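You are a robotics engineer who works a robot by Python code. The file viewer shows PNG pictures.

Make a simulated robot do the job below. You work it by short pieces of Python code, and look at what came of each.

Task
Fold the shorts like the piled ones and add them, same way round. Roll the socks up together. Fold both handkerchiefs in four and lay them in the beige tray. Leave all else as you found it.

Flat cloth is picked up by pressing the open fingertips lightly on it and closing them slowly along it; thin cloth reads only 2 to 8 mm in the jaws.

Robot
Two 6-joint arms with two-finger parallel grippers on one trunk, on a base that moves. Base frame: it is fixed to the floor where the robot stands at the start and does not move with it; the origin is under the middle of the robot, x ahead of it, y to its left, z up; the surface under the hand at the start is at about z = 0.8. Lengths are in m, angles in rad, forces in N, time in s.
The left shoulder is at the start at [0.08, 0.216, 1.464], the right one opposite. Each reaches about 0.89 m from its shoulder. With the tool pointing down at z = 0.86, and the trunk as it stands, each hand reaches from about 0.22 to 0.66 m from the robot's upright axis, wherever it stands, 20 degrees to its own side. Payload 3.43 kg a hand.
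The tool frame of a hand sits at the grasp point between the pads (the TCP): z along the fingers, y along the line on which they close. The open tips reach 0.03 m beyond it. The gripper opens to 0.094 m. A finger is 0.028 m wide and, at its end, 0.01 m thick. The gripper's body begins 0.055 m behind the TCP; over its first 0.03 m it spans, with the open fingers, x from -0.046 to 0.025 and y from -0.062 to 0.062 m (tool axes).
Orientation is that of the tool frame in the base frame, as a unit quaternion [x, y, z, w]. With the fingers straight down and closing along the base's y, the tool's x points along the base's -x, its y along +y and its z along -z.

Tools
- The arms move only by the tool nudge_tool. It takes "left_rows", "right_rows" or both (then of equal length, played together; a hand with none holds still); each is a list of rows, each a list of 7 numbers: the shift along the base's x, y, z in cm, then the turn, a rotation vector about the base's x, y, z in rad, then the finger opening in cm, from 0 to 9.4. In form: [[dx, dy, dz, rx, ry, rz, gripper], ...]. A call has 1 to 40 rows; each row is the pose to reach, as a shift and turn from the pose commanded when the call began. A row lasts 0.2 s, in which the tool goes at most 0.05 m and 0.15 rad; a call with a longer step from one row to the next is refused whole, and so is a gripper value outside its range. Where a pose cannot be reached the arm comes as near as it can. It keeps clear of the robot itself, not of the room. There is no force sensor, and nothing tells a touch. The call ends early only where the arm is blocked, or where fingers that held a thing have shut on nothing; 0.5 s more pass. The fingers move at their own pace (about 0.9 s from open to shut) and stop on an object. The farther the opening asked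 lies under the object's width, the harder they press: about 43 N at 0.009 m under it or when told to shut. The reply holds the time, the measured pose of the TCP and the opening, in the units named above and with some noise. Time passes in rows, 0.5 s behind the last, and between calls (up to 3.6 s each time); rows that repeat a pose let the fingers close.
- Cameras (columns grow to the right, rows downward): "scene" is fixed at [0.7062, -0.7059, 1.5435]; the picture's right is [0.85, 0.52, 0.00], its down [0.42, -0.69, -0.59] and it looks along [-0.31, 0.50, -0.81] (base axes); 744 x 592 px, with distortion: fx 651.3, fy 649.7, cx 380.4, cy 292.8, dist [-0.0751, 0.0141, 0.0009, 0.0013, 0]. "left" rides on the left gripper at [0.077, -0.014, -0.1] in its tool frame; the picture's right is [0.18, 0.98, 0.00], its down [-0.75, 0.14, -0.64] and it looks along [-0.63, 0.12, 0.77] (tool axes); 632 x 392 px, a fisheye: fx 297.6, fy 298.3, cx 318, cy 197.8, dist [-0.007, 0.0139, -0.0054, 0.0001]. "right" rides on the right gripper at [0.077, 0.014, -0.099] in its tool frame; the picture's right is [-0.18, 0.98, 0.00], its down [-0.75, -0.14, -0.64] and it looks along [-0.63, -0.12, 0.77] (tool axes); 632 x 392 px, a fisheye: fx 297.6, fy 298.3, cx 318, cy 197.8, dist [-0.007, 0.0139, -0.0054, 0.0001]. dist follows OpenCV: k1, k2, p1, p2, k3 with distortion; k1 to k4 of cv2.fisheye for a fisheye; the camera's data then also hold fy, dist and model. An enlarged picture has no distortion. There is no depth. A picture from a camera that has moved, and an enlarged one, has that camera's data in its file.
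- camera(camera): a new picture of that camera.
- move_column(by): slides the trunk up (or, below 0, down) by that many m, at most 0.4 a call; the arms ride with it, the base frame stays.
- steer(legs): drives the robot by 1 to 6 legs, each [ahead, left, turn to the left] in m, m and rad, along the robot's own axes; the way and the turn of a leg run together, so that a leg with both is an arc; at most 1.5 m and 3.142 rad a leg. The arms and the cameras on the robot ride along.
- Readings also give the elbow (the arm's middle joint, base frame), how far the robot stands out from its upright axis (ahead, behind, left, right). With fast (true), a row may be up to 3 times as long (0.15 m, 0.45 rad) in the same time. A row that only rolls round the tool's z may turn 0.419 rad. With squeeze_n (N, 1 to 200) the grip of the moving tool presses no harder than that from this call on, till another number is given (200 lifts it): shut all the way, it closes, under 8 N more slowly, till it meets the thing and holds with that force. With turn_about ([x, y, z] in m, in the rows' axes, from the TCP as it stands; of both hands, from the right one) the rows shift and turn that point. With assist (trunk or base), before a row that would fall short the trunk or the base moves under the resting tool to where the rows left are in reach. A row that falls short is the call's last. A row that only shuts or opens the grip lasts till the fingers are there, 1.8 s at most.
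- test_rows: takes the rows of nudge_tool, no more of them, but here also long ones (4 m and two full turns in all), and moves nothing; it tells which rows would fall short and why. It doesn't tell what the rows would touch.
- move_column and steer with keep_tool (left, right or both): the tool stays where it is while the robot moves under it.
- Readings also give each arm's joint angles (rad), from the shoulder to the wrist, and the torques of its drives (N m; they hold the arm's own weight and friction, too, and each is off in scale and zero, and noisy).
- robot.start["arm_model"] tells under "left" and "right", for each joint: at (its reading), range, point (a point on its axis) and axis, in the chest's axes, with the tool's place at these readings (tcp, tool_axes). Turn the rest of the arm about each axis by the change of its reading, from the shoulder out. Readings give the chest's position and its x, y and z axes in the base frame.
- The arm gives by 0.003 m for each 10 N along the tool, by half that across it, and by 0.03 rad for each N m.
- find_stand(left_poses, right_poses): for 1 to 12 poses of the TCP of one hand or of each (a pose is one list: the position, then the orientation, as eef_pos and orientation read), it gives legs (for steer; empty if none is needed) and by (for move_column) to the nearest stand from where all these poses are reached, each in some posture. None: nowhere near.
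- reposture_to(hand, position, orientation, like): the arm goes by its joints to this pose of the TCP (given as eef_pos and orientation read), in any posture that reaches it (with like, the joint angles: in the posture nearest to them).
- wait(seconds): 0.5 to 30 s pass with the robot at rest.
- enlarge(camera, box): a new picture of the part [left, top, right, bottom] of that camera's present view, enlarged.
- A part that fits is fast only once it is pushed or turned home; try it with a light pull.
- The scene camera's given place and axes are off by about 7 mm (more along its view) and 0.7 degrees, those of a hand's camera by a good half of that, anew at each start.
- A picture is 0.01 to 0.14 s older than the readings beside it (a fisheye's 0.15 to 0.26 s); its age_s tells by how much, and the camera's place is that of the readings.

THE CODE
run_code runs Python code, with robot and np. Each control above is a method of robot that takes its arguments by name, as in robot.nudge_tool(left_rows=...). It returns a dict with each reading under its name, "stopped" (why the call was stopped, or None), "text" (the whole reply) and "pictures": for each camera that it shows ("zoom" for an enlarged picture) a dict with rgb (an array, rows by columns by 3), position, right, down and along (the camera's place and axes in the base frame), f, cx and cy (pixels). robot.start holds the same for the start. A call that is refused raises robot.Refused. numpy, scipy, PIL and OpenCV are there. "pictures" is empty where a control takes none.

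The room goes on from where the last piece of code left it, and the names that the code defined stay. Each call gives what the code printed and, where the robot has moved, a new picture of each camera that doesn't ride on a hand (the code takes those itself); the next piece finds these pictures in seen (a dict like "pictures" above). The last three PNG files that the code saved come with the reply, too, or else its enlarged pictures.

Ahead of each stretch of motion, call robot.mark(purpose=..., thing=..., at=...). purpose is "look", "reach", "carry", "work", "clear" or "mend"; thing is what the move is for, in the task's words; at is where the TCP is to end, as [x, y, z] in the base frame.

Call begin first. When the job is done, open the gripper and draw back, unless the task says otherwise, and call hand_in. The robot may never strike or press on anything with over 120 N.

Request:
begin()

```text
The code runs in /workdir/runs/start0.
time_s: 0.0
left_eef_pos: [0.4482, 0.1077, 0.9571]
left_orientation: [0.0, 1.0, 0.0, 0.001]
left_opening: 0.094
left_joint angles: [-0.284, 0.087, 0.0, 1.777, 0.0, -1.862, 0.286]
left_joint torques: [-0.8, 10.1, 1.09, 8.38, 0.05, -0.04, 0.14]
left_elbow: [0.146, 0.196, 1.106]
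right_eef_pos: [0.472, -0.3107, 1.0003]
right_orientation: [0.0, 1.0, 0.001, 0.0]
right_opening: 0.094
right_joint angles: [0.239, 0.168, 0.0, 1.813, 0.002, -1.981, -0.237]
right_joint torques: [0.11, 9.54, -0.15, 4.44, -0.06, 0.07, -0.16]
right_elbow: [0.174, -0.239, 1.113]
trunk travel left (down, up): [-0.795, 0.045]
robot x, y, heading: [-0.0019, -0.0006, 0.003]
stands out: [0.52, 0.33, 0.3, 0.37]
chest position: [0.0003, -0.0001, 1.4638]
chest axes: [[1.0, 0.0, -0.0002], [0.0, 1.0, 0.0], [0.0002, 0.0, 1.0]]
at 0 s; pictures: scene
```

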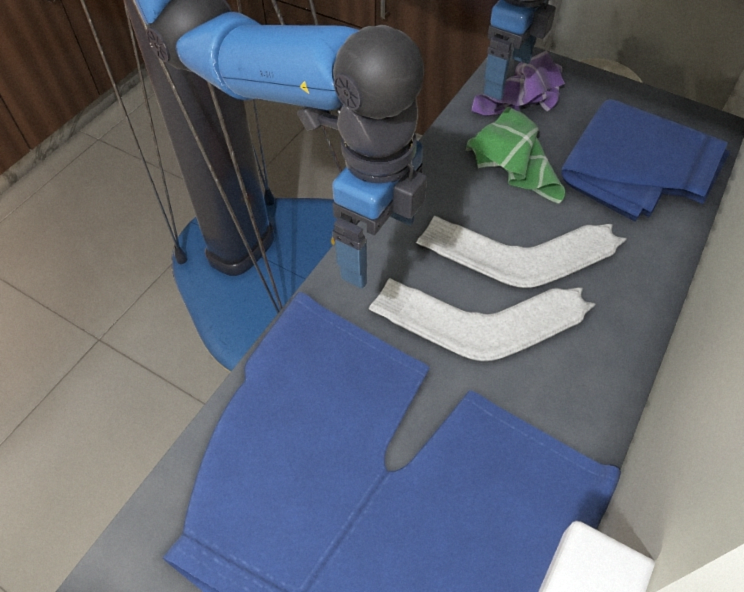

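```python
from PIL import Image
import json
print(robot.start.keys())
for k,v in robot.start.items():
    if k not in('pictures','text'): print(k,v)
def save(p,name):
    Image.fromarray(p['rgb']).save(name)
P={}
for c in ['left','right']:
    r=robot.camera(camera=c); p=r['pictures'][c]; P[c]=p
    print({k:v for k,v in p.items() if k!='rgb'})
    Image.fromarray(p['rgb']).resize((1264,784),Image.LANCZOS).save(c+'.png')
p=robot.start['pictures']['scene'];print({k:v for k,v in p.items() if k!='rgb'})
```

```text
dict_keys(['stopped', 'text', 'time_s', 'left_eef_pos', 'left_orientation', 'left_opening', 'left_joint angles', 'left_joint torques', 'left_elbow', 'right_eef_pos', 'right_orientation', 'right_opening', 'right_joint angles', 'right_joint torques', 'right_elbow', 'trunk travel left (down, up)', 'robot x, y, heading', 'stands out', 'chest position', 'chest axes', 'pictures', 'arm_model'])
stopped None
time_s 0.0
left_eef_pos [0.4482, 0.1077, 0.9571]
left_orientation [0.0, 1.0, 0.0, 0.001]
left_opening 0.094
left_joint angles [-0.284, 0.087, 0.0, 1.777, 0.0, -1.862, 0.286]
left_joint torques [-0.8, 10.1, 1.09, 8.38, 0.05, -0.04, 0.14]
left_elbow [0.146, 0.196, 1.106]
right_eef_pos [0.472, -0.3107, 1.0003]
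right_orientation [0.0, 1.0, 0.001, 0.0]
right_opening 0.094
right_joint angles [0.239, 0.168, 0.0, 1.813, 0.002, -1.981, -0.237]
right_joint torques [0.11, 9.54, -0.15, 4.44, -0.06, 0.07, -0.16]
right_elbow [0.174, -0.239, 1.113]
trunk travel left (down, up) [-0.795, 0.045]
robot x, y, heading [-0.0019, -0.0006, 0.003]
stands out [0.52, 0.33, 0.3, 0.37]
chest position [0.0003, -0.0001, 1.4638]
chest axes [[1.0, 0.0, -0.0002], [0.0, 1.0, 0.0], [0.0002, 0.0, 1.0]]
arm_model {'left': {'at': [-0.28519, 0.08744, 0.0, 1.77622, 0.0, -1.86244, 0.28554], 'range': [[-1.8675, 1.8675], [-1.15192, 2.16421], [0.0, 0.0], [0.03491, 2.56563], [-2.86234, 2.86234], [-2.00713, 2.00713], [-3.00197, 3.00197]], 'point': [[0.0797, 0.2157, 0.1021], [0.0797, 0.2157, 0.0002], [0.0888, 0.213, -0.1081], [0.1455, 0.1964, -0.3576], [0.2491, 0.166, -0.3637], [0.4475, 0.1079, -0.3013], [0.4476, 0.1079, -0.3713]], 'axis': [[-0.0002, 0.0, 1.0], [-0.2813, -0.9596, 0.0], [0.0, 0.0, 0.0], [-0.2813, -0.9596, 0.0], [-0.9187, 0.2693, -0.2889], [-0.2813, -0.9596, -0.0001], [-0.0014, 0.0003, 1.0]], 'slides': [False, False, False, False, False, False, False], 'tcp': [0.4478, 0.1078, -0.5063], 'tool_axes': [[-1.0, -0.0005, -0.0014], [-0.0005, 1.0, -0.0003], [0.0014, -0.0003, -1.0]]}, 'right': {'at': [0.23859, 0.16825, 0.0, 1.81287, 0.00122, -1.98095, -0.23806], 'range': [[-1.8675, 1.8675], [-1.15192, 2.16421], [0.0, 0.0], [0.03491, 2.56563], [-2.86234, 2.86234], [-2.00713, 2.00713], [-3.00197, 3.00197]], 'point': [[0.0797, -0.2156, 0.1021], [0.0797, -0.2156, 0.0002], [0.0974, -0.2199, -0.107], [0.1742, -0.2386, -0.3509], [0.2791, -0.2641, -0.3443], [0.4715, -0.3109, -0.2581], [0.4715, -0.3108, -0.3281]], 'axis': [[0.0002, 0.0, -1.0], [-0.2364, -0.9717, 0.0], [0.0, 0.0, 0.0], [-0.2364, -0.9717, 0.0], [0.891, -0.2167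, 0.399], [-0.2359, -0.9718, -0.0012], [0.0006, 0.0011, -1.0]], 'slides': [False, False, False, False, False, False, False], 'tcp': [0.4716, -0.3107, -0.4631], 'tool_axes': [[-1.0, 0.0, -0.0006], [0.0, 1.0, 0.0011], [0.0006, 0.0011, -1.0]]}}
{'position': array([0.3698, 0.0945, 1.056 ]), 'right': array([-0.1831,  0.9831,  0.    ]), 'down': array([0.7522, 0.1401, 0.6439]), 'along': array([ 0.633 ,  0.1179, -0.7651]), 'f': 297.6, 'cx': 318.0, 'cy': 197.8, 'fy': 298.3, 'dist': array([-0.007 ,  0.0139, -0.0054,  0.0001]), 'model': 'fisheye', 'age_s': 0.165}
{'position': array([ 0.3948, -0.2974,  1.0995]), 'right': array([0.1856, 0.9826, 0.0021]), 'down': array([ 0.7524, -0.1435,  0.6429]), 'along': array([ 0.6321, -0.1177, -0.7659]), 'f': 297.6, 'cx': 318.0, 'cy': 197.8, 'fy': 298.3, 'dist': array([-0.007 ,  0.0139, -0.0054,  0.0001]), 'model': 'fisheye', 'age_s': 0.207}
{'position': array([ 0.7062, -0.7059,  1.5435]), 'right': array([0.8513, 0.5247, 0.    ]), 'down': array([ 0.4241, -0.6881, -0.5887]), 'along': array([-0.3089,  0.5012, -0.8083]), 'f': 651.3, 'cx': 380.4, 'cy': 292.8, 'fy': 649.7, 'dist': array([-0.0751,  0.0141,  0.0009,  0.0013,  0.    ]), 'model': 'radial', 'age_s': 0.044}
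at 0 s; pictures: left.png, right.png
```

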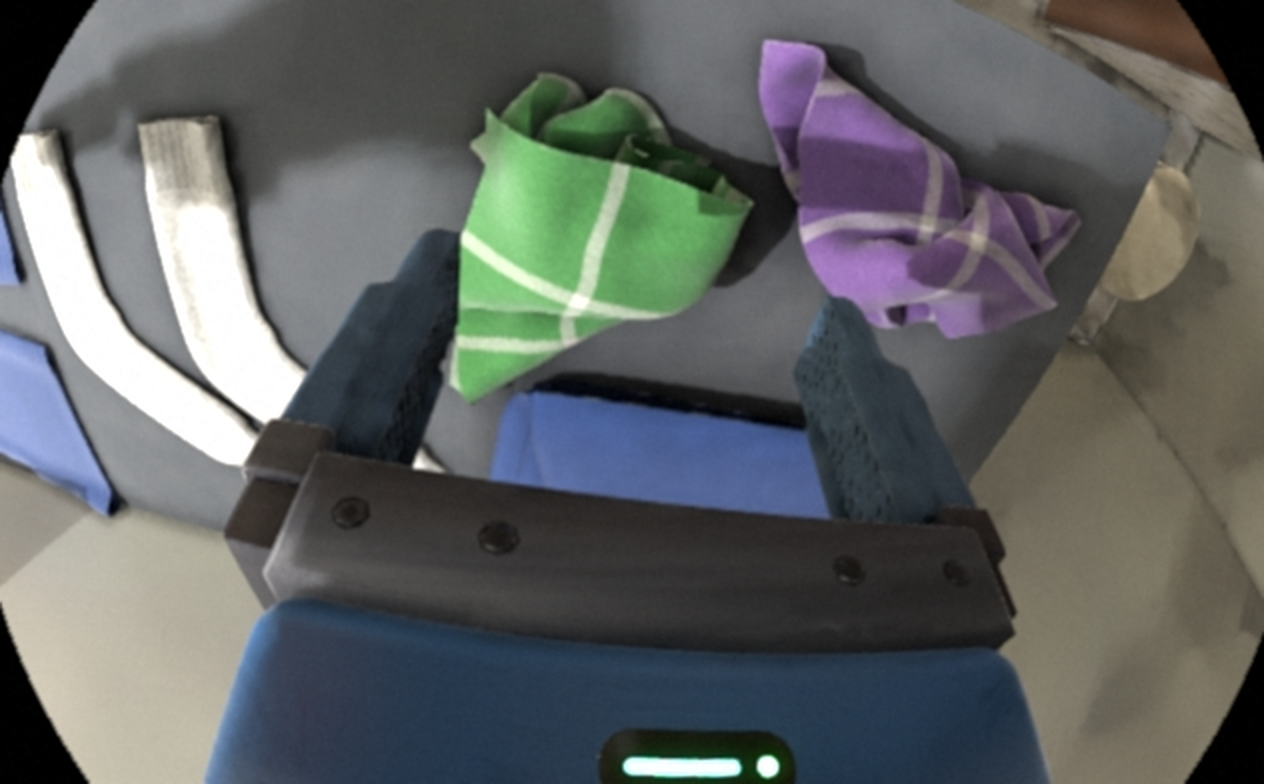

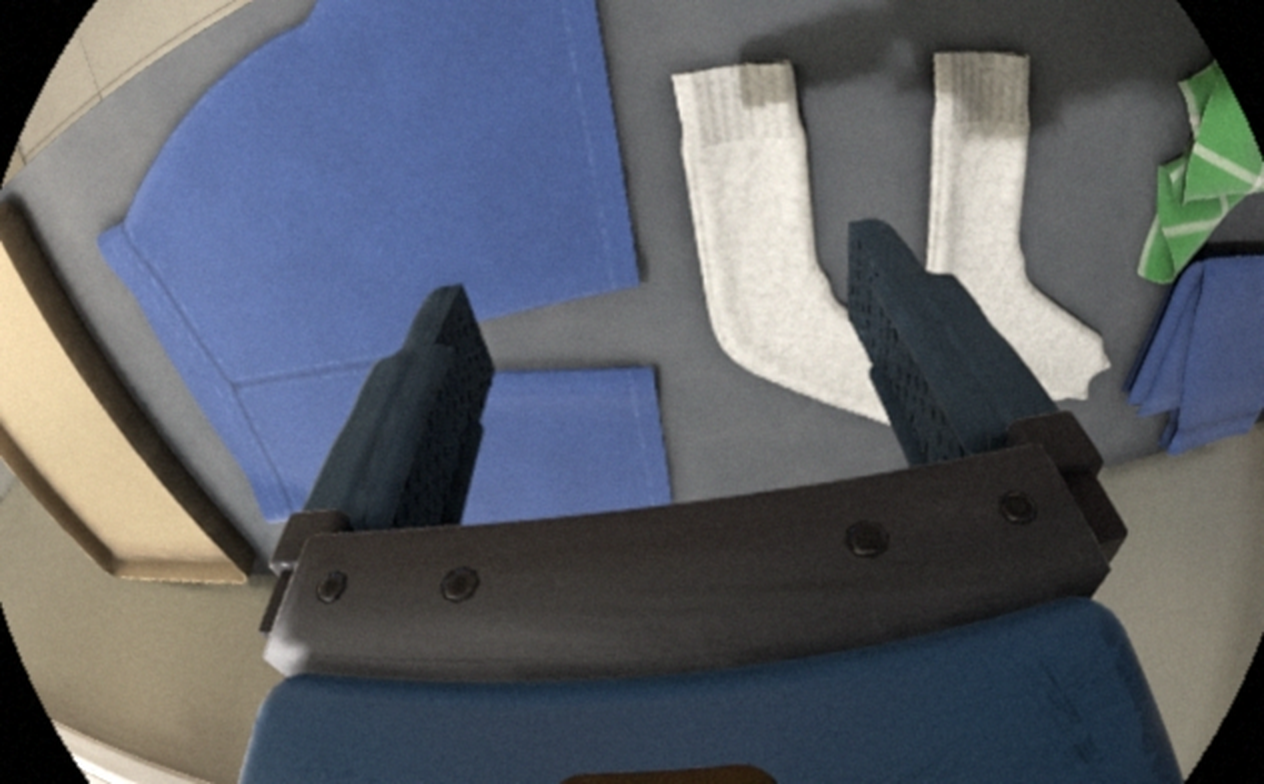

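```python
import cv2
from scipy.spatial.transform import Rotation as R
from PIL import ImageDraw
def proj(p,X):
    X=np.asarray(X,float); d=X-p['position']
    x=d@p['right']; y=d@p['down']; z=d@p['along']
    fy=p.get('fy',p['f']); m=p.get('model'); k=p.get('dist')
    if m=='fisheye':
        r=np.hypot(x,y)+1e-12; th=np.arctan2(r,z)
        td=th*(1+k[0]*th**2+k[1]*th**4+k[2]*th**6+k[3]*th**8)
        u=x/r*td; v=y/r*td
        bad=th>1.45
    else:
        bad=z<=0.01; z=np.where(bad,1,z)
        a=x/z;b=y/z
        if m=='radial':
            r2=a*a+b*b; g=1+k[0]*r2+k[1]*r2**2+k[4]*r2**3
            u=a*g+2*k[2]*a*b+k[3]*(r2+2*a*a); v=b*g+k[2]*(r2+2*b*b)+2*k[3]*a*b
            bad=bad|(r2>1.5)
        else: u,v=a,b
    U=np.stack([p['f']*u+p['cx'],fy*v+p['cy']],-1)
    return np.where(np.asarray(bad)[...,None],-1e4,U)
def ray(p,uv):
    fy=p.get('fy',p['f']); m=p.get('model'); k=p.get('dist')
    u=(uv[0]-p['cx'])/p['f']; v=(uv[1]-p['cy'])/fy
    if m=='fisheye':
        td=np.hypot(u,v)+1e-12; th=td
        for _ in range(20): th=td/(1+k[0]*th**2+k[1]*th**4+k[2]*th**6+k[3]*th**8)
        d=np.array([u/td*np.sin(th),v/td*np.sin(th),np.cos(th)])
    elif m=='radial':
        a,b=u,v
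        for _ in range(30):
            r2=a*a+b*b; g=1+k[0]*r2+k[1]*r2**2+k[4]*r2**3
            a=(u-(2*k[2]*a*b+k[3]*(r2+2*a*a)))/g; b=(v-(k[2]*(r2+2*b*b)+2*k[3]*a*b))/g
        d=np.array([a,b,1.])
    else: d=np.array([u,v,1.])
    D=d[0]*p['right']+d[1]*p['down']+d[2]*p['along']
    return D/np.linalg.norm(D)
def onz(p,uv,z=0.8):
    D=ray(p,uv); t=(z-p['position'][2])/D[2]; return p['position']+t*D
def tri(*obs):
    A=np.zeros((3,3));b=np.zeros(3)
    for p,uv in obs:
        D=ray(p,uv);M=np.eye(3)-np.outer(D,D);A+=M;b+=M@p['position']
    X=np.linalg.solve(A,b)
    return X,[float(np.linalg.norm(np.cross(X-p['position'],ray(p,uv)))) for p,uv in obs]
def topmap(p,xr,yr,z=0.8,s=1000,name=None,grid=0.05,marks=()):
    # up = +x, left = +y
    H=int(round((xr[1]-xr[0])*s));W=int(round((yr[1]-yr[0])*s))
    xs=xr[1]-(np.arange(H)+.5)/s; ys=yr[1]-(np.arange(W)+.5)/s
    G=np.stack(np.broadcast_arrays(xs[:,None],ys[None,:],z),-1)
    U=proj(p,G).astype(np.float32)
    im=cv2.remap(p['rgb'],U[...,0],U[...,1],cv2.INTER_CUBIC)
    raw=im.copy()
    if name:
        I=Image.fromarray(im).convert('RGBA');O=Image.new('RGBA',I.size,(0,0,0,0));d=ImageDraw.Draw(O)
        if grid:
            for x in np.arange(np.ceil(xr[0]/grid-1e-6)*grid,xr[1],grid):
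                v=(xr[1]-x)*s; d.line([(0,v),(W,v)],fill=(255,255,0,70)); d.text((2,v-11),'%.2f'%x,fill=(255,255,0,255))
            for y in np.arange(np.ceil(yr[0]/grid-1e-6)*grid,yr[1],grid):
                u=(yr[1]-y)*s; d.line([(u,0),(u,H)],fill=(255,255,0,70)); d.text((u+2,2),'%.2f'%y,fill=(255,255,0,255))
        for m in marks:
            u=(yr[1]-m[1])*s;v=(xr[1]-m[0])*s; d.ellipse([u-3,v-3,u+3,v+3],outline=(255,0,0,255))
        Image.alpha_composite(I,O).convert('RGB').save(name)
    return raw
S0=robot.start['pictures']['scene']
topmap(S0,(0.15,0.95),(-0.85,0.55),name='a.png')
topmap(P['right'],(0.15,0.95),(-1.2,0.2),name='b.png')
topmap(P['left'],(0.15,0.95),(-0.85,0.55),name='c.png')
```

```text
at 0 s; pictures: a.png, b.png, c.png
```

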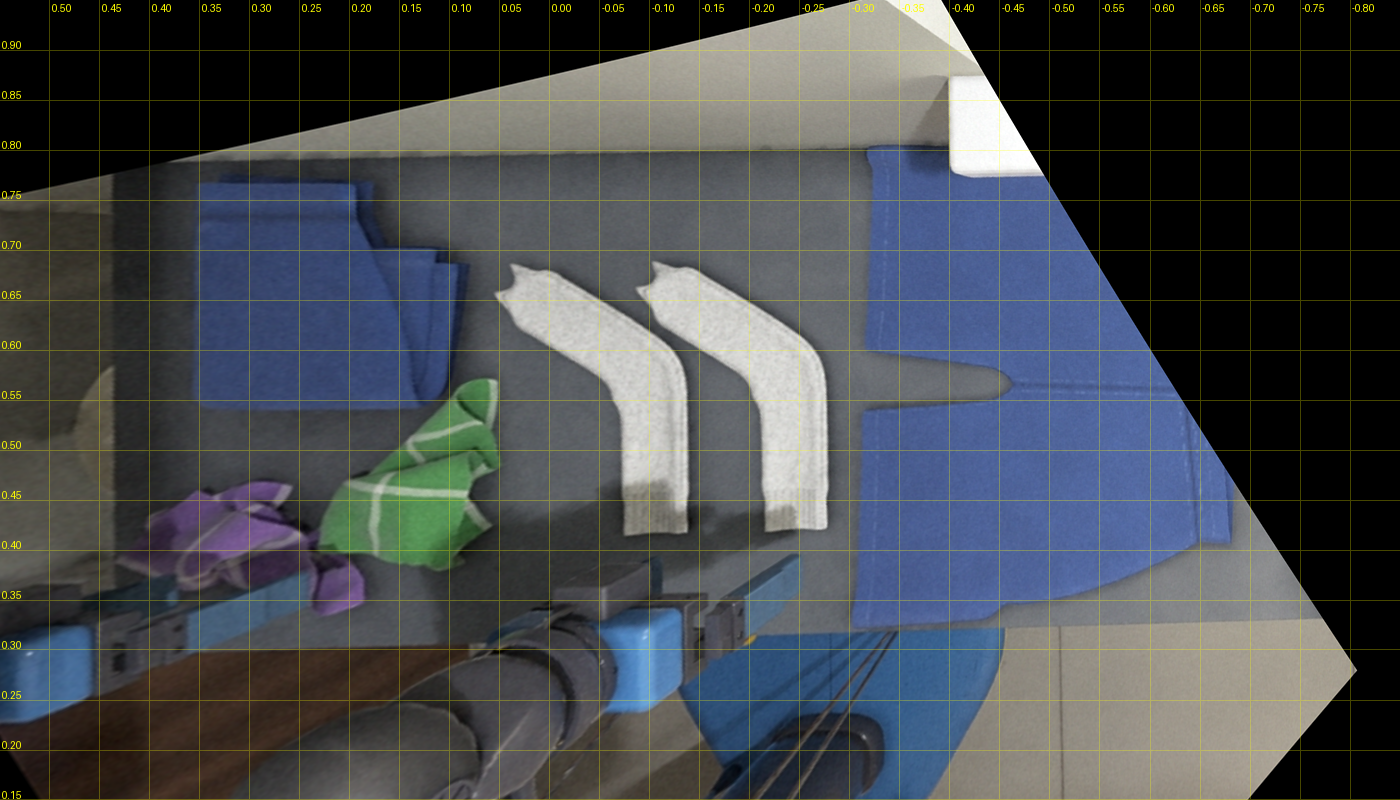

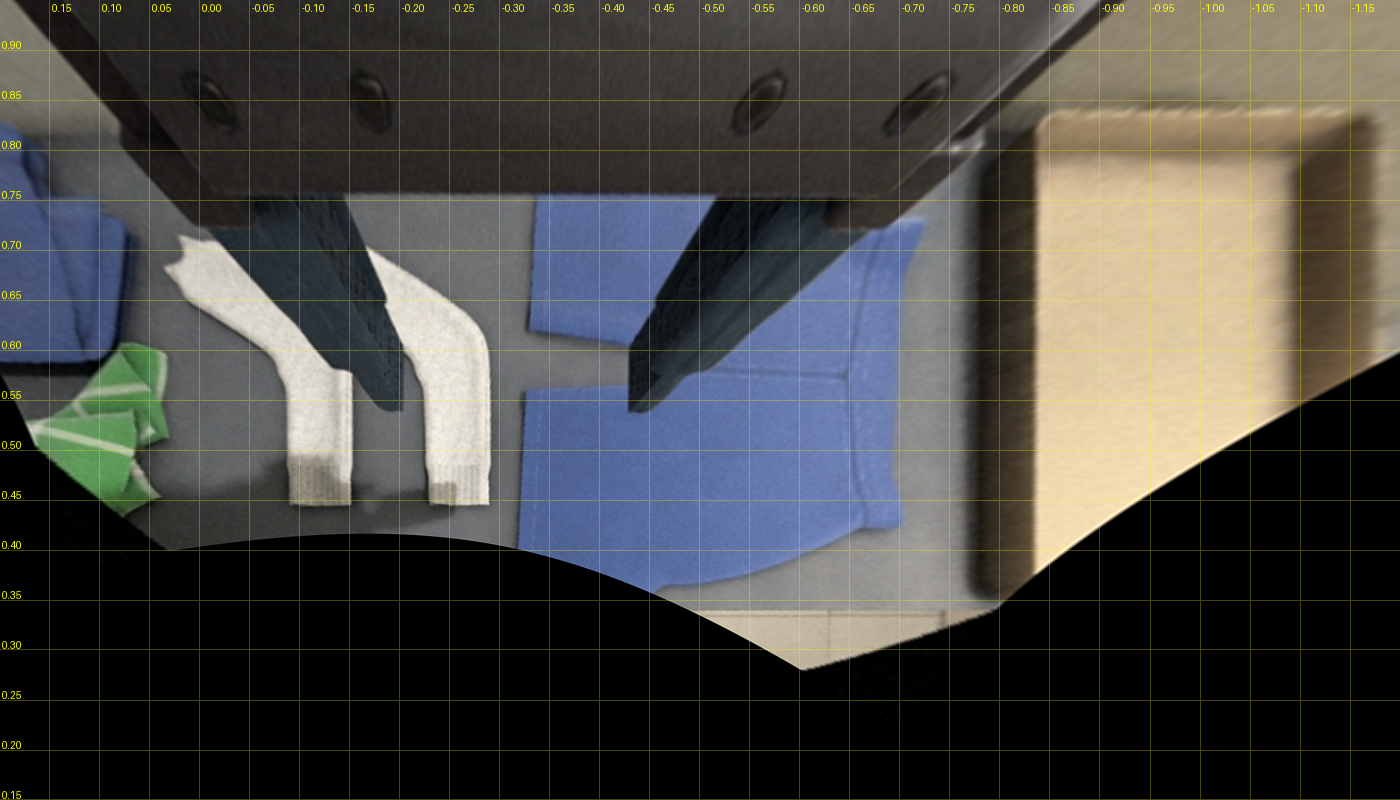

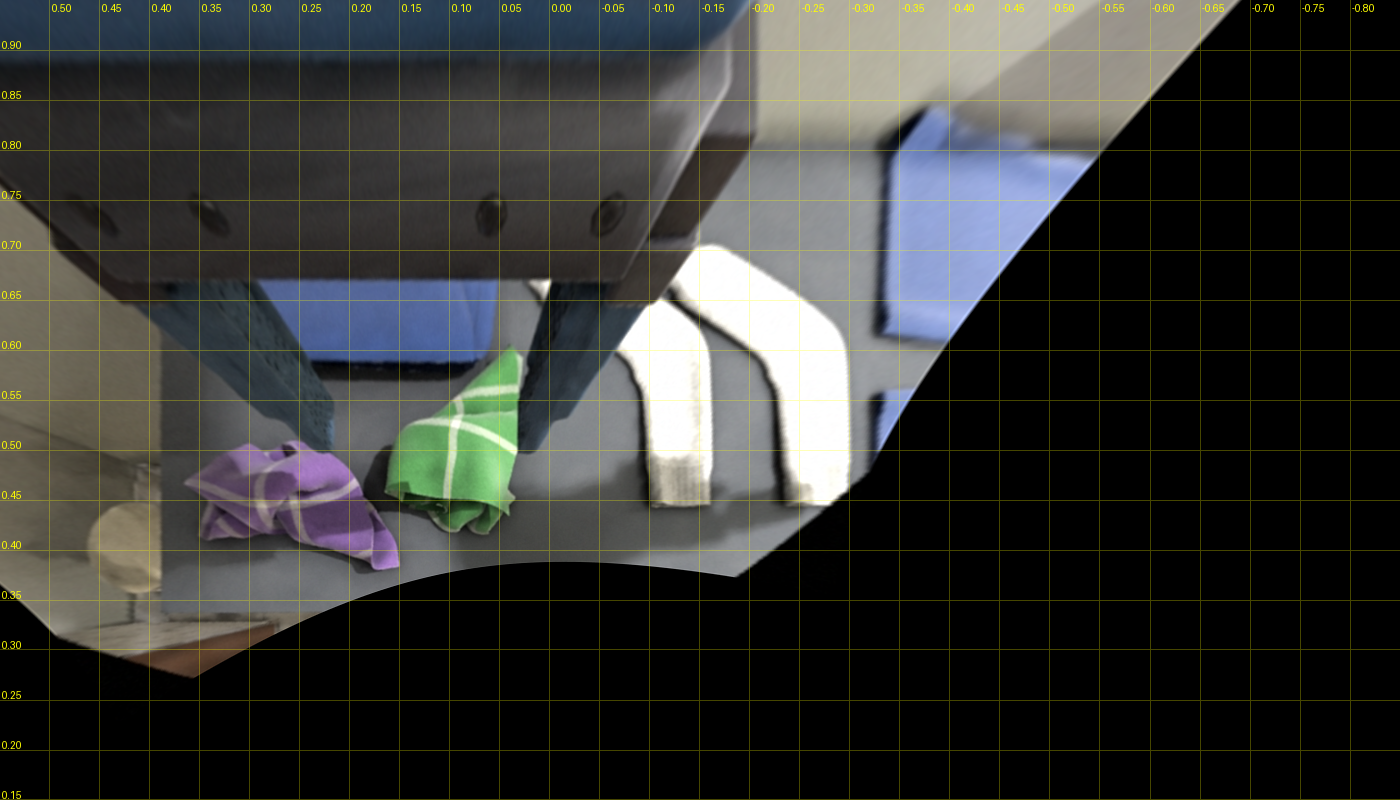

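```python
Z={}
for n,b in [('pile',[550,80,744,235]),('hk',[450,40,610,215]),('socks',[360,200,640,380])]:
    r=robot.enlarge(camera='scene',box=b); Z[n]=r['pictures']['zoom']; print(Z[n]['rgb'].shape,{k:v for k,v in Z[n].items() if k!='rgb'})
```

```text
(590, 744, 3) {'position': array([ 0.7062, -0.7059,  1.5435]), 'right': array([0.8513, 0.5247, 0.    ]), 'down': array([ 0.4241, -0.6881, -0.5887]), 'along': array([-0.3089,  0.5012, -0.8083]), 'f': 2374.5, 'cx': -621.4, 'cy': 802.4, 'age_s': 0.044}
(590, 744, 3) {'position': array([ 0.7062, -0.7059,  1.5435]), 'right': array([0.8513, 0.5247, 0.    ]), 'down': array([ 0.4241, -0.6881, -0.5887]), 'along': array([-0.3089,  0.5012, -0.8083]), 'f': 2126.8, 'cx': -124.1, 'cy': 845.2, 'age_s': 0.044}
(590, 744, 3) {'position': array([ 0.7062, -0.7059,  1.5435]), 'right': array([0.8513, 0.5247, 0.    ]), 'down': array([ 0.4241, -0.6881, -0.5887]), 'along': array([-0.3089,  0.5012, -0.8083]), 'f': 1710.9, 'cx': 53.7, 'cy': 302.9, 'age_s': 0.044}
at 0 s; pictures: 004_zoom.png, 005_zoom.png, 006_zoom.png
```

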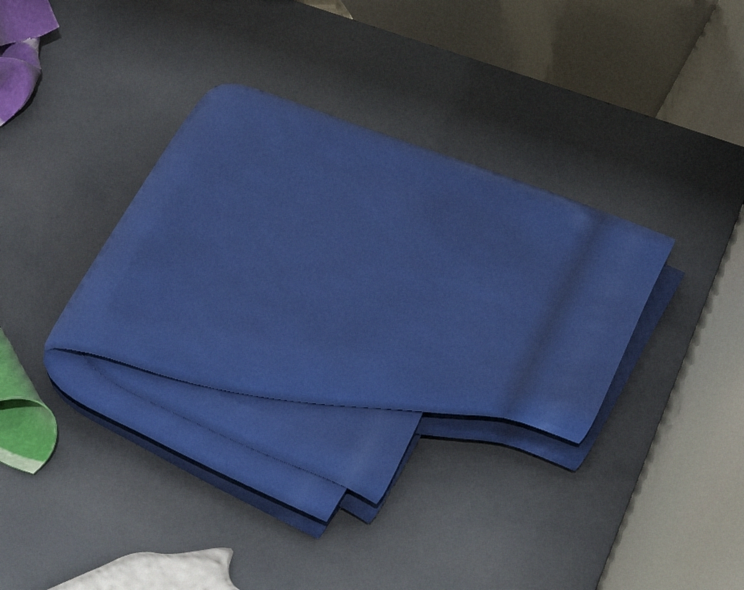

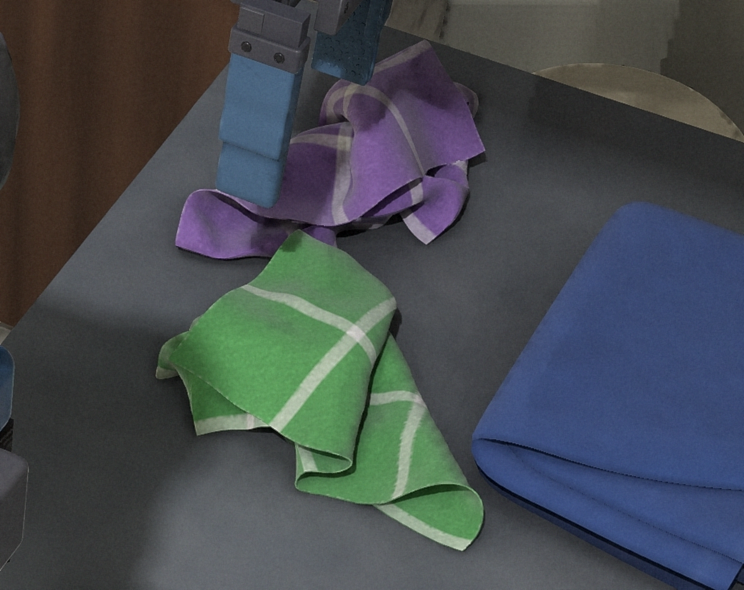

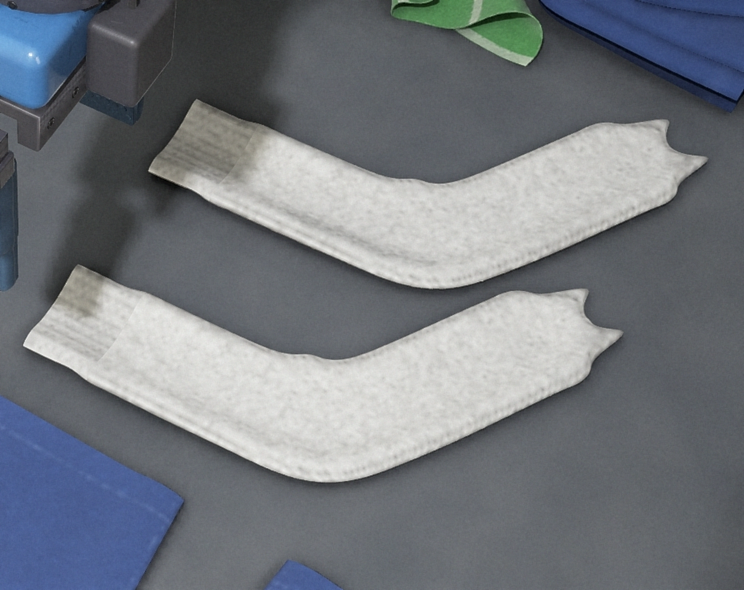

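```python
def zoom(cam,box,name,gain=1.0,gamma=1.0,scale=1):
    r=robot.enlarge(camera=cam,box=box); p=r['pictures']['zoom']
    im=np.clip((p['rgb']/255.*gain)**gamma,0,1)
    I=Image.fromarray((im*255).astype(np.uint8))
    if scale!=1: I=I.resize((int(I.width*scale),int(I.height*scale)),Image.LANCZOS)
    I.save(name); return p
Z['p1']=zoom('scene',[555,145,675,230],'a.png',2.0,0.8,1.6)
Z['p2']=zoom('scene',[630,125,744,225],'b.png',2.0,0.8,1.6)
Z['p3']=zoom('right',[540,110,632,240],'c.png',1.5,0.8,1.6)
```

```text
at 0 s; pictures: a.png, b.png, c.png
```

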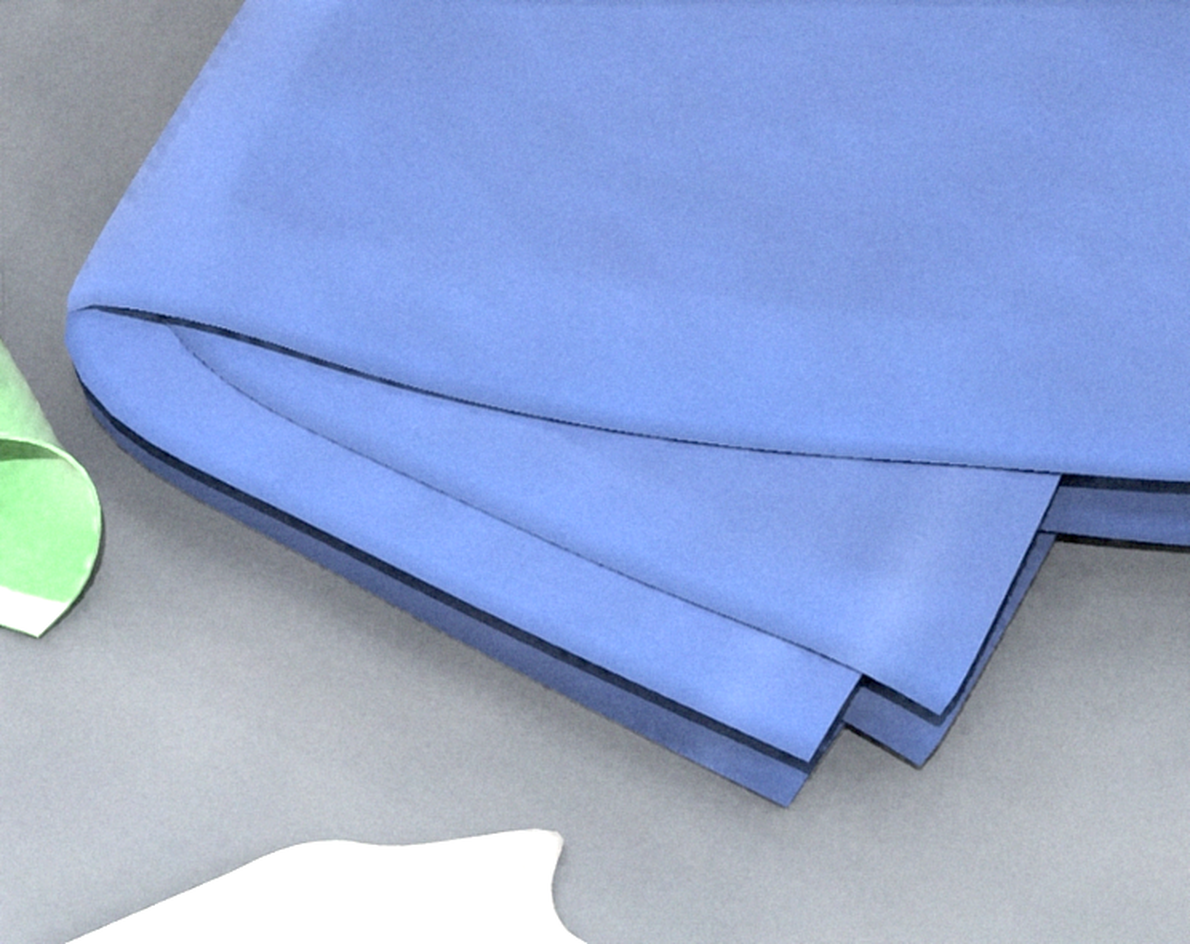

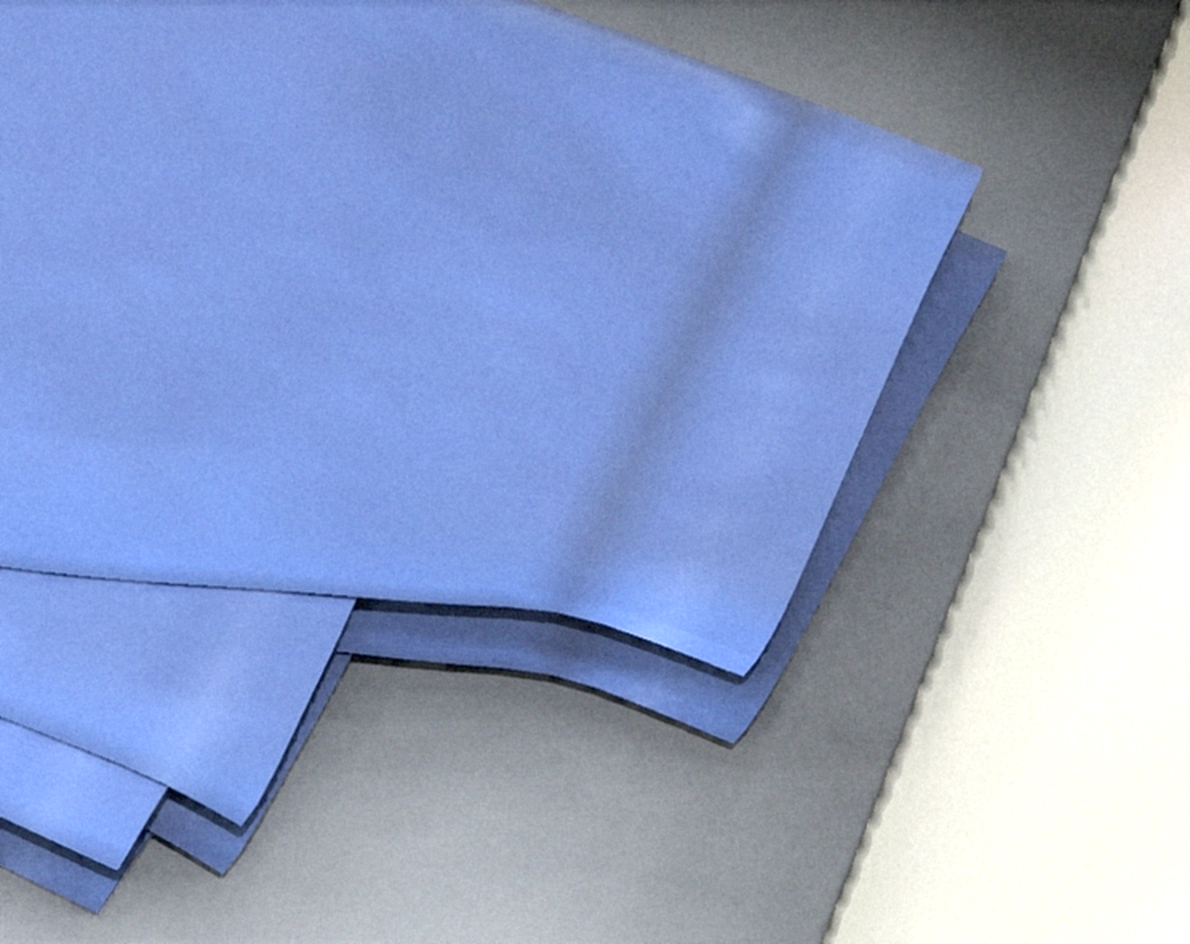

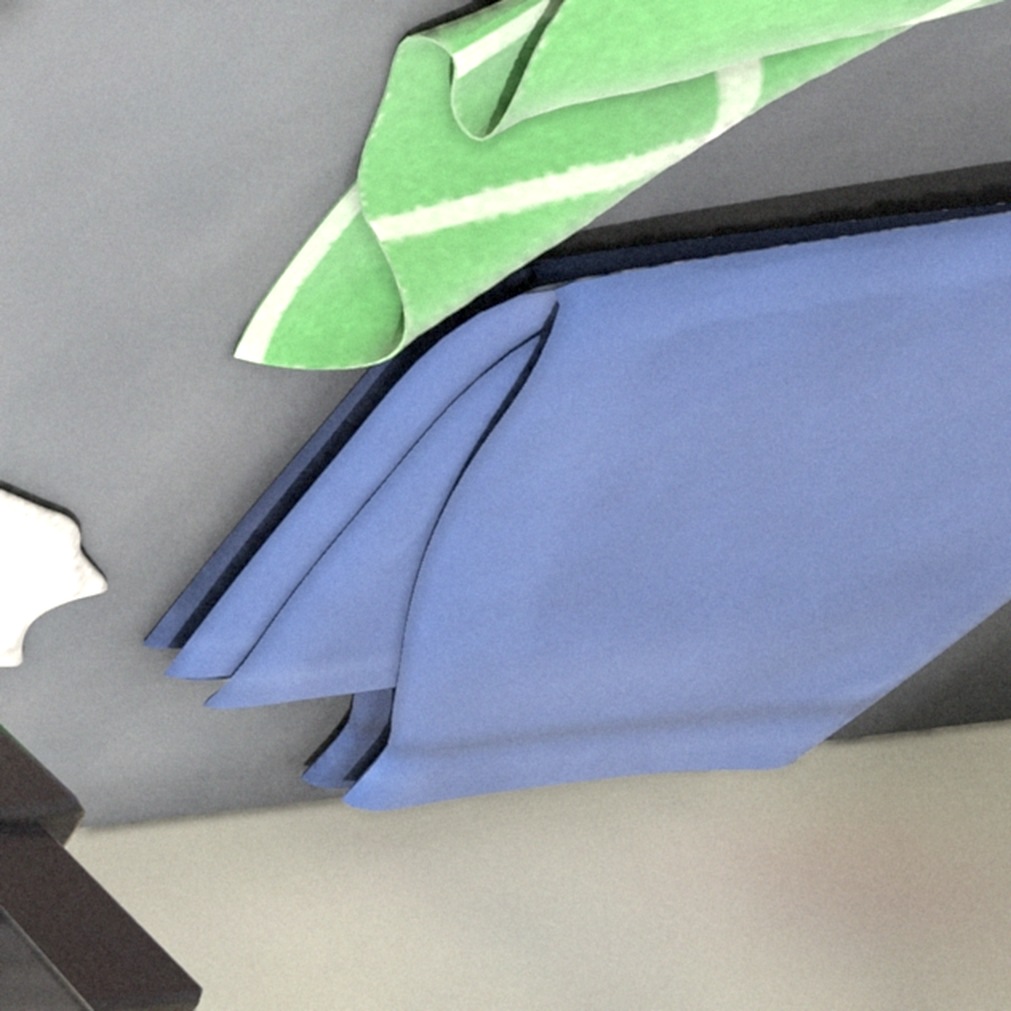

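```python
Z['R1']=zoom('right',[280,0,560,220],'a.png')
Z['L1']=zoom('left',[0,30,200,270],'b.png')
Z['S1']=zoom('scene',[270,180,500,430],'c.png')
print([Z[k]['rgb'].shape for k in ['R1','L1','S1']])
```

```text
[(632, 632, 3), (632, 632, 3), (590, 744, 3)]
at 0 s; pictures: a.png, b.png, c.png
```

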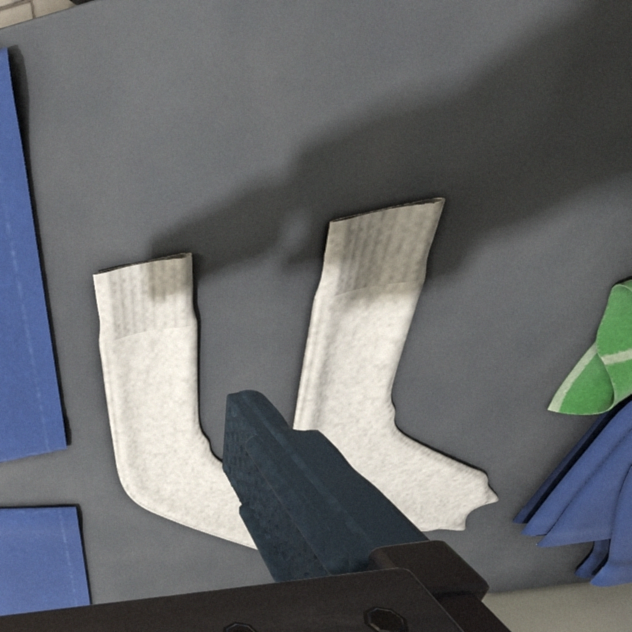

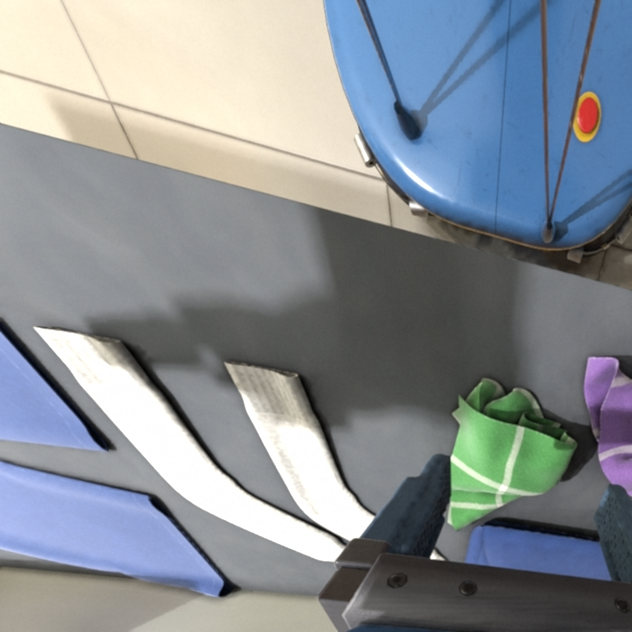

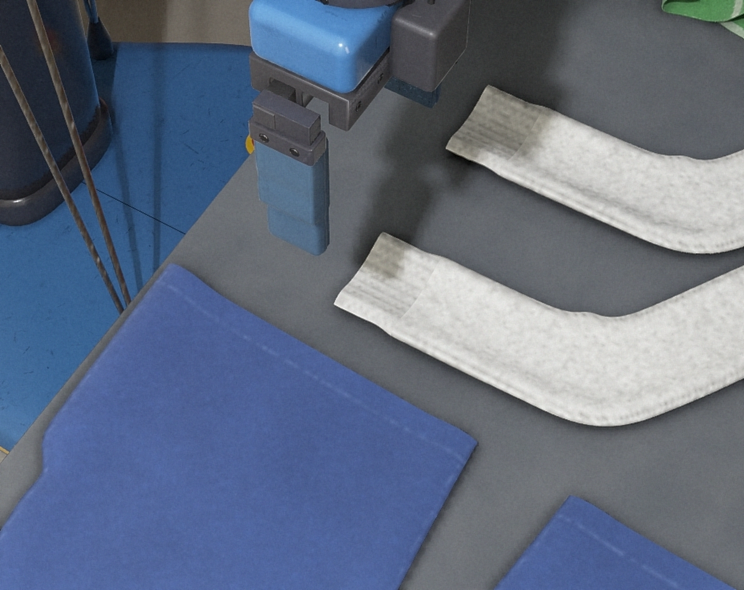

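```python
from scipy.optimize import least_squares
obs={
 'A_r':[('R1',(93.5,274)),('L1',(34,327)),('S1',(334,304))],
 'A_l':[('R1',(191.5,253.5)),('L1',(120,340)),('S1',(383,233))],
 'B_r':[('R1',(329,221)),('L1',(224,362)),('S1',(446,148))],
 'B_l':[('R1',(444,198)),('L1',(298,374)),('S1',(488,85))],
 'hem_ni':[('R1',(66,445)),('L1',(104,449)),('S1',(477,441))],
 'hem_fi':[('R1',(76,506)),('L1',(150,495)),('S1',(570,496))],
 'hem_no':[('R1',(7,47)),('S1',(176,263))],
 'green':[('R1',(548.5,410)),('L1',(456,529)),('hk',(464,550))],
 'toe1':[('R1',(498,499)),('socks',(667,120))],
 'toe2':[('R1',(465,529)),('socks',(707,158))],
 'purple':[('L1',(590,357)),('hk',(176,245))],
 'pile_h1':[('p3',(144/1.6,642/1.6)),('p1',(788/1.6,806/1.6))],
 'pile_h2':[('p3',(165/1.6,676/1.6)),('p1',(808/1.6,762/1.6))],
 'pile_h3':[('p3',(205/1.6,706/1.6)),('p1',(940/1.6,715/1.6))],
 'pile_w1':[('p3',(344/1.6,800/1.6)),('p2',(743/1.6,676/1.6))],
 'pile_w0':[('p3',(303/1.6,775/1.6)),('p2',(733/1.6,743/1.6))],
 'pile_w2':[('p3',(793/1.6,767/1.6)),('p2',(982/1.6,170/1.6))],
}
camof={'R1':'right','p3':'right','L1':'left','S1':'scene','hk':'scene','socks':'scene','p1':'scene','p2':'scene'}
def corr(p,c):
    # c: 3 shift + 3 rot in the camera's own axes
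    q=dict(p); M=np.stack([p['right'],p['down'],p['along']],1)
    M2=M@R.from_rotvec(c[3:]).as_matrix()
    q['position']=p['position']+M@c[:3]; q['right'],q['down'],q['along']=M2.T
    return q
names=list(obs)
X0=np.array([tri(*[(Z[k],uv) for k,uv in obs[n]])[0] for n in names])
for n in names:
    if len(obs[n])==3: print(n,tri(*[(Z[k],uv) for k,uv in obs[n][:2]]))
def res(v):
    C={'scene':v[:6],'left':v[6:12],'right':v[12:18]}; X=v[18:].reshape(-1,3); r=[]
    for n,x in zip(names,X):
        for k,uv in obs[n]:
            r+=list((proj(corr(Z[k],C[camof[k]]),x)-uv)/1.5)
    r+=list(C['scene']/np.array([.005,.005,.009,.008,.008,.008]))
    for h in('left','right'): r+=list(C[h]/np.array([.003,.003,.004,.005,.005,.005]))
    zs=X[[4,5,6],2]; r+=list((zs-zs.mean())/0.001)
    zs=X[[0,1,2,3],2]; r+=list((zs-zs.mean())/0.002)
    return np.array(r)
sol=least_squares(res,np.r_[np.zeros(18),X0.ravel()],x_scale=0.01)
np.set_printoptions(precision=4,suppress=True,linewidth=150)
print(sol.cost,sol.x[:18].reshape(3,6))
for n,x in zip(names,sol.x[18:].reshape(-1,3)): print(n,x)
CAL={'scene':sol.x[:6],'left':sol.x[6:12],'right':sol.x[12:18]}
```

```text
A_r (array([ 0.44503637, -0.28804134,  0.80539933]), [0.00022677340809518361, 0.00022677340809515816])
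A_l (array([ 0.44405183, -0.2298128 ,  0.80437987]), [0.0012443760048535745, 0.001244376004853526])
B_r (array([ 0.44370342, -0.15375649,  0.80579468]), [2.3388601273610495e-05, 2.3388601273520692e-05])
B_l (array([ 0.44295884, -0.09483052,  0.80680024]), [0.0014254679153911831, 0.0014254679153912033])
hem_ni (array([ 0.5549718 , -0.32570179,  0.80472971]), [0.0010641948462296496, 0.0010641948462296953])
hem_fi (array([ 0.61637358, -0.32834864,  0.80204565]), [0.0018263997530659183, 0.0018263997530658588])
green (array([0.60081685, 0.03873992, 0.79900214]), [0.0022622333448504427, 0.002262233344850452])
26.4636017921691 [[ 0.0012 -0.0003 -0.0035 -0.0148  0.0118  0.0074]
 [-0.0008  0.0001  0.0009  0.0023 -0.0002 -0.0016]
 [ 0.0004 -0.0008 -0.0011 -0.0003  0.0056 -0.0003]]
A_r [ 0.4441 -0.2866  0.8059]
A_l [ 0.443  -0.2283  0.8065]
B_r [ 0.4425 -0.1519  0.8076]
B_l [ 0.4418 -0.0937  0.8094]
hem_ni [ 0.5562 -0.3242  0.8052]
hem_fi [ 0.6162 -0.3265  0.804 ]
hem_no [ 0.3459 -0.3121  0.8053]
green [0.5936 0.0364 0.8041]
toe1 [0.6784 0.0383 0.8036]
toe2 [0.7074 0.0206 0.8061]
purple [0.3837 0.1476 0.8183]
pile_h1 [0.7083 0.0631 0.8035]
pile_h2 [0.708  0.0564 0.8203]
pile_h3 [0.7226 0.0734 0.8235]
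pile_w1 [0.7847 0.149  0.8249]
pile_w0 [0.7891 0.1516 0.8085]
pile_w2 [0.7882 0.2903 0.8303]
at 0 s; pictures: none, as the robot has not moved
```

```python
Z['R2']=zoom('right',[0,60,220,392],'a.png',scale=1.5)
Z['L2']=zoom('left',[0,200,140,392],'b.png',scale=1.5)
Z['S2']=zoom('scene',[500,420,744,592],'c.png',scale=1.3)
```

```text
at 0 s; pictures: a.png, b.png, c.png
```

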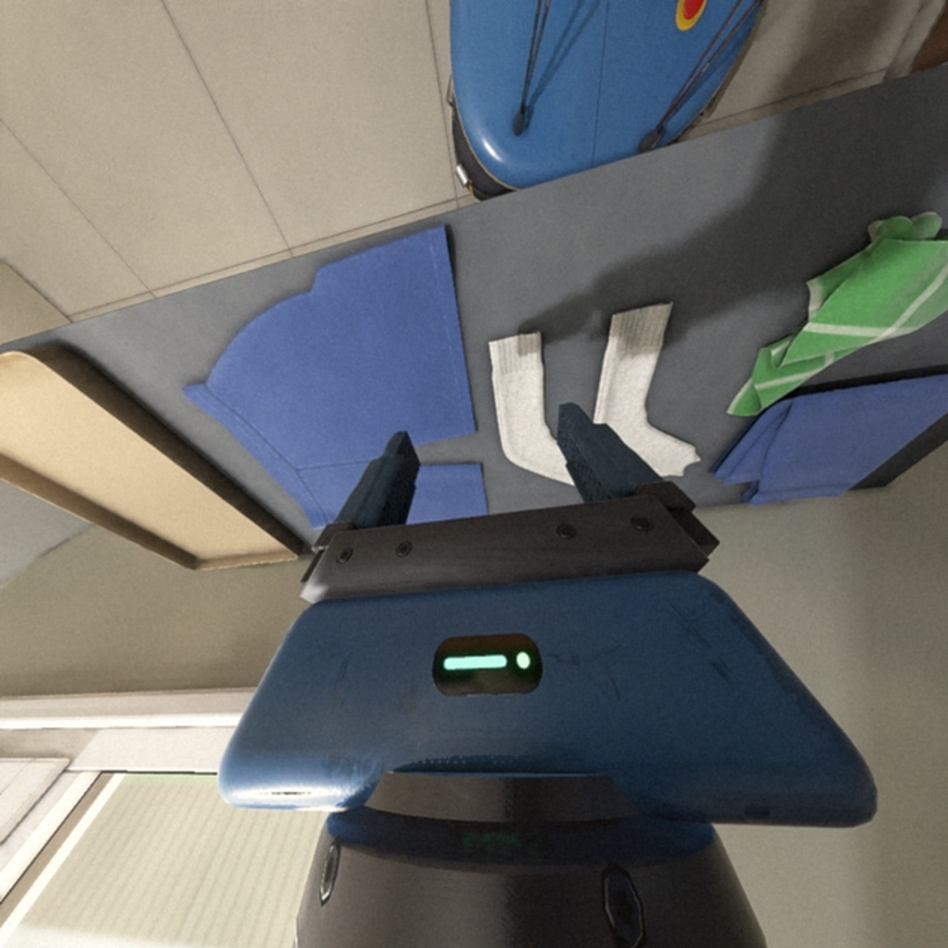

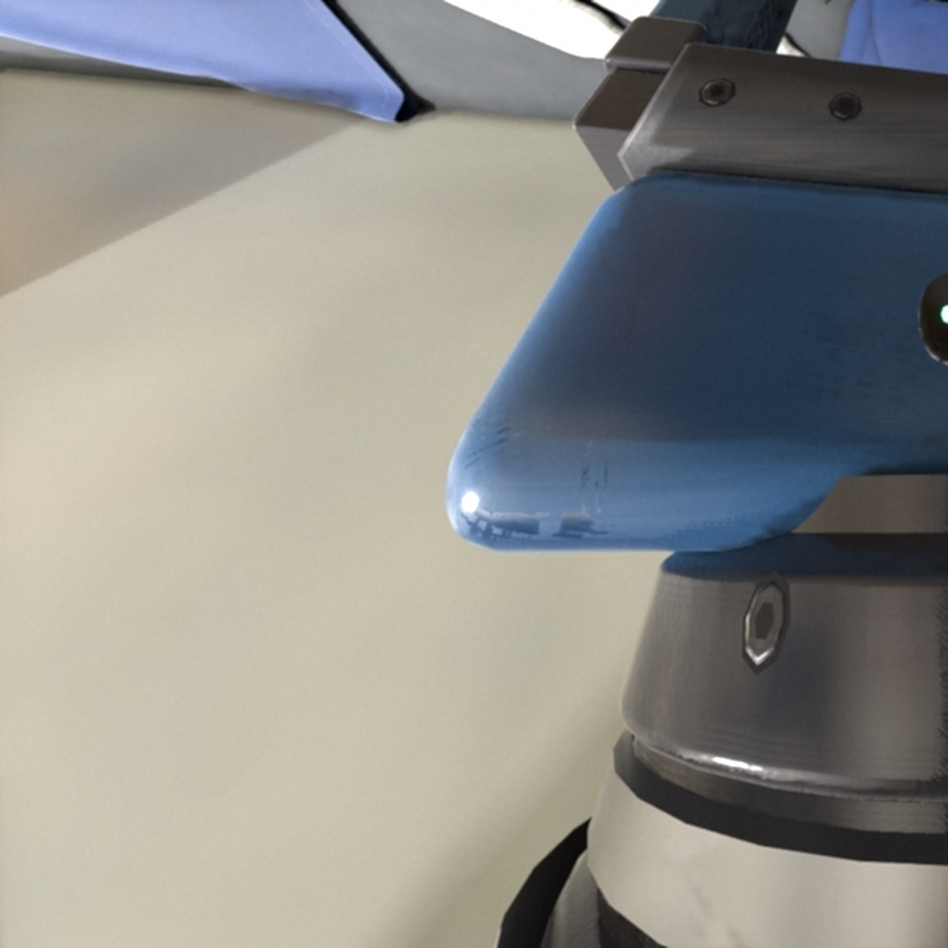

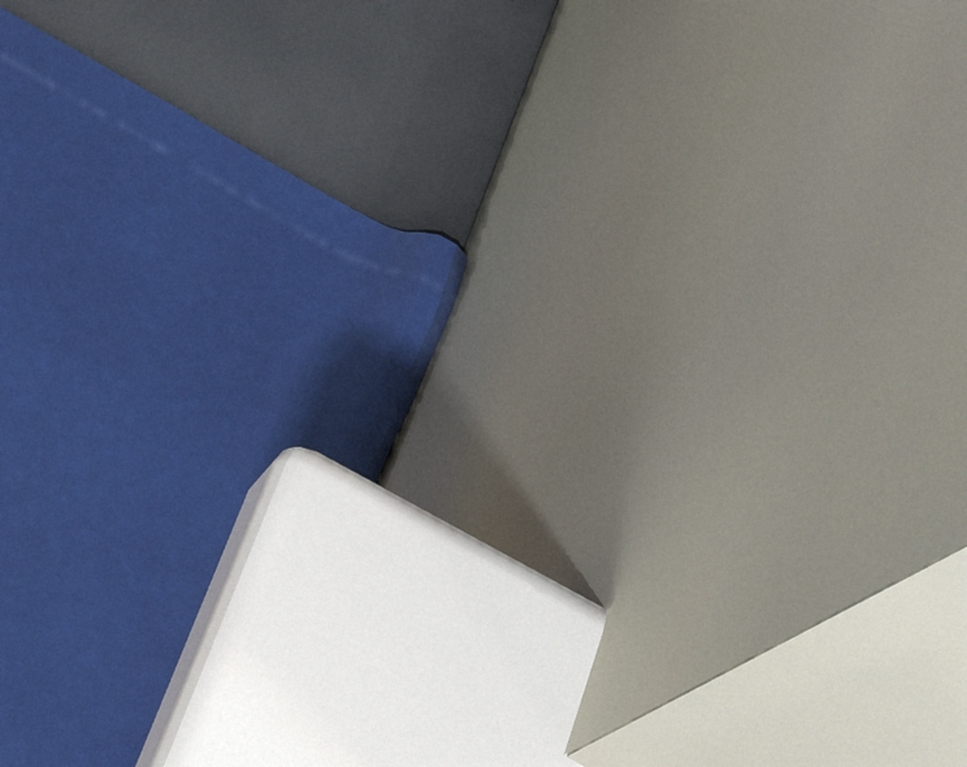

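```python
def cs(p): return corr(p,CAL['scene'])
def cl(p): return corr(p,CAL['left'])
def cr(p): return corr(p,CAL['right'])
ZT=0.802
s2=cs(Z['S2'])
print('wall',onz(s2,(556/1.3,5/1.3),ZT),onz(s2,(468/1.3,240/1.3),ZT), onz(cs(Z['p2']),(1178/1.6,5/1.6),ZT),onz(cs(Z['p2']),(828/1.6,935/1.6),ZT))
def onx(p,uv,x):
    D=ray(p,uv); return p['position']+D*(x-p['position'][0])/D[0]
w=onx(s2,(605/1.3,610/1.3),0.815); print('sill at wall',w, onx(s2,(567/1.3,753/1.3),0.815))
print('sill corner',onz(s2,(290/1.3,450/1.3),w[2]),onz(s2,(165/1.3,765/1.3),w[2]))
r2=cr(Z['R2'])
print('sill R2',onx(r2,(100/1.5,712/1.5),0.77),onx(r2,(100/1.5,726/1.5),0.77),onx(r2,(100/1.5,692/1.5),0.815))
topmap(r2,(0.25,0.9),(-1.25,0.2),z=0.804,name='a.png')
topmap(cs(S0),(0.25,0.9),(-0.85,0.55),z=0.804,name='b.png')
# arm model
AM=robot.start['arm_model']
def fk(h,q,allpts=False):
    m=AM[h]; T=np.eye(4); pts=[]
    for i in range(7):
        p=np.array(m['point'][i]); pts.append(T[:3,:3]@p+T[:3,3])
        if i==2: continue
        a=np.array(m['axis'][i]); a=a/np.linalg.norm(a)
        Rm=R.from_rotvec(a*(q[i]-m['at'][i])).as_matrix(); Ti=np.eye(4); Ti[:3,:3]=Rm; Ti[:3,3]=p-Rm@p; T=T@Ti
    pos=T[:3,:3]@np.array(m['tcp'])+T[:3,3]; Rm=T[:3,:3]@np.array(m['tool_axes']).T
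    return (pos,Rm,pts) if allpts else (pos,Rm)
print(fk('left',robot.start['left_joint angles']))
```

```text
wall [ 0.8172 -0.2317  0.802 ] [ 0.8184 -0.3241  0.802 ] [0.8122 0.3968 0.802 ] [0.8151 0.1234 0.802 ]
sill at wall [ 0.815  -0.5298  1.1034] [ 0.815  -0.5568  1.1087]
sill corner [ 0.7592 -0.5322  1.1034] [ 0.76   -0.5909  1.1034]
sill R2 [ 0.77   -0.9355  1.0725] [ 0.77   -0.9127  1.0866] [ 0.815  -1.0523  1.0444]
(array([ 0.4479,  0.1082, -0.5062]), array([[-1.    , -0.0021,  0.0021],
       [-0.0022,  1.    , -0.0005],
       [-0.0021, -0.0005, -1.    ]]))
at 0 s; pictures: a.png, b.png
```

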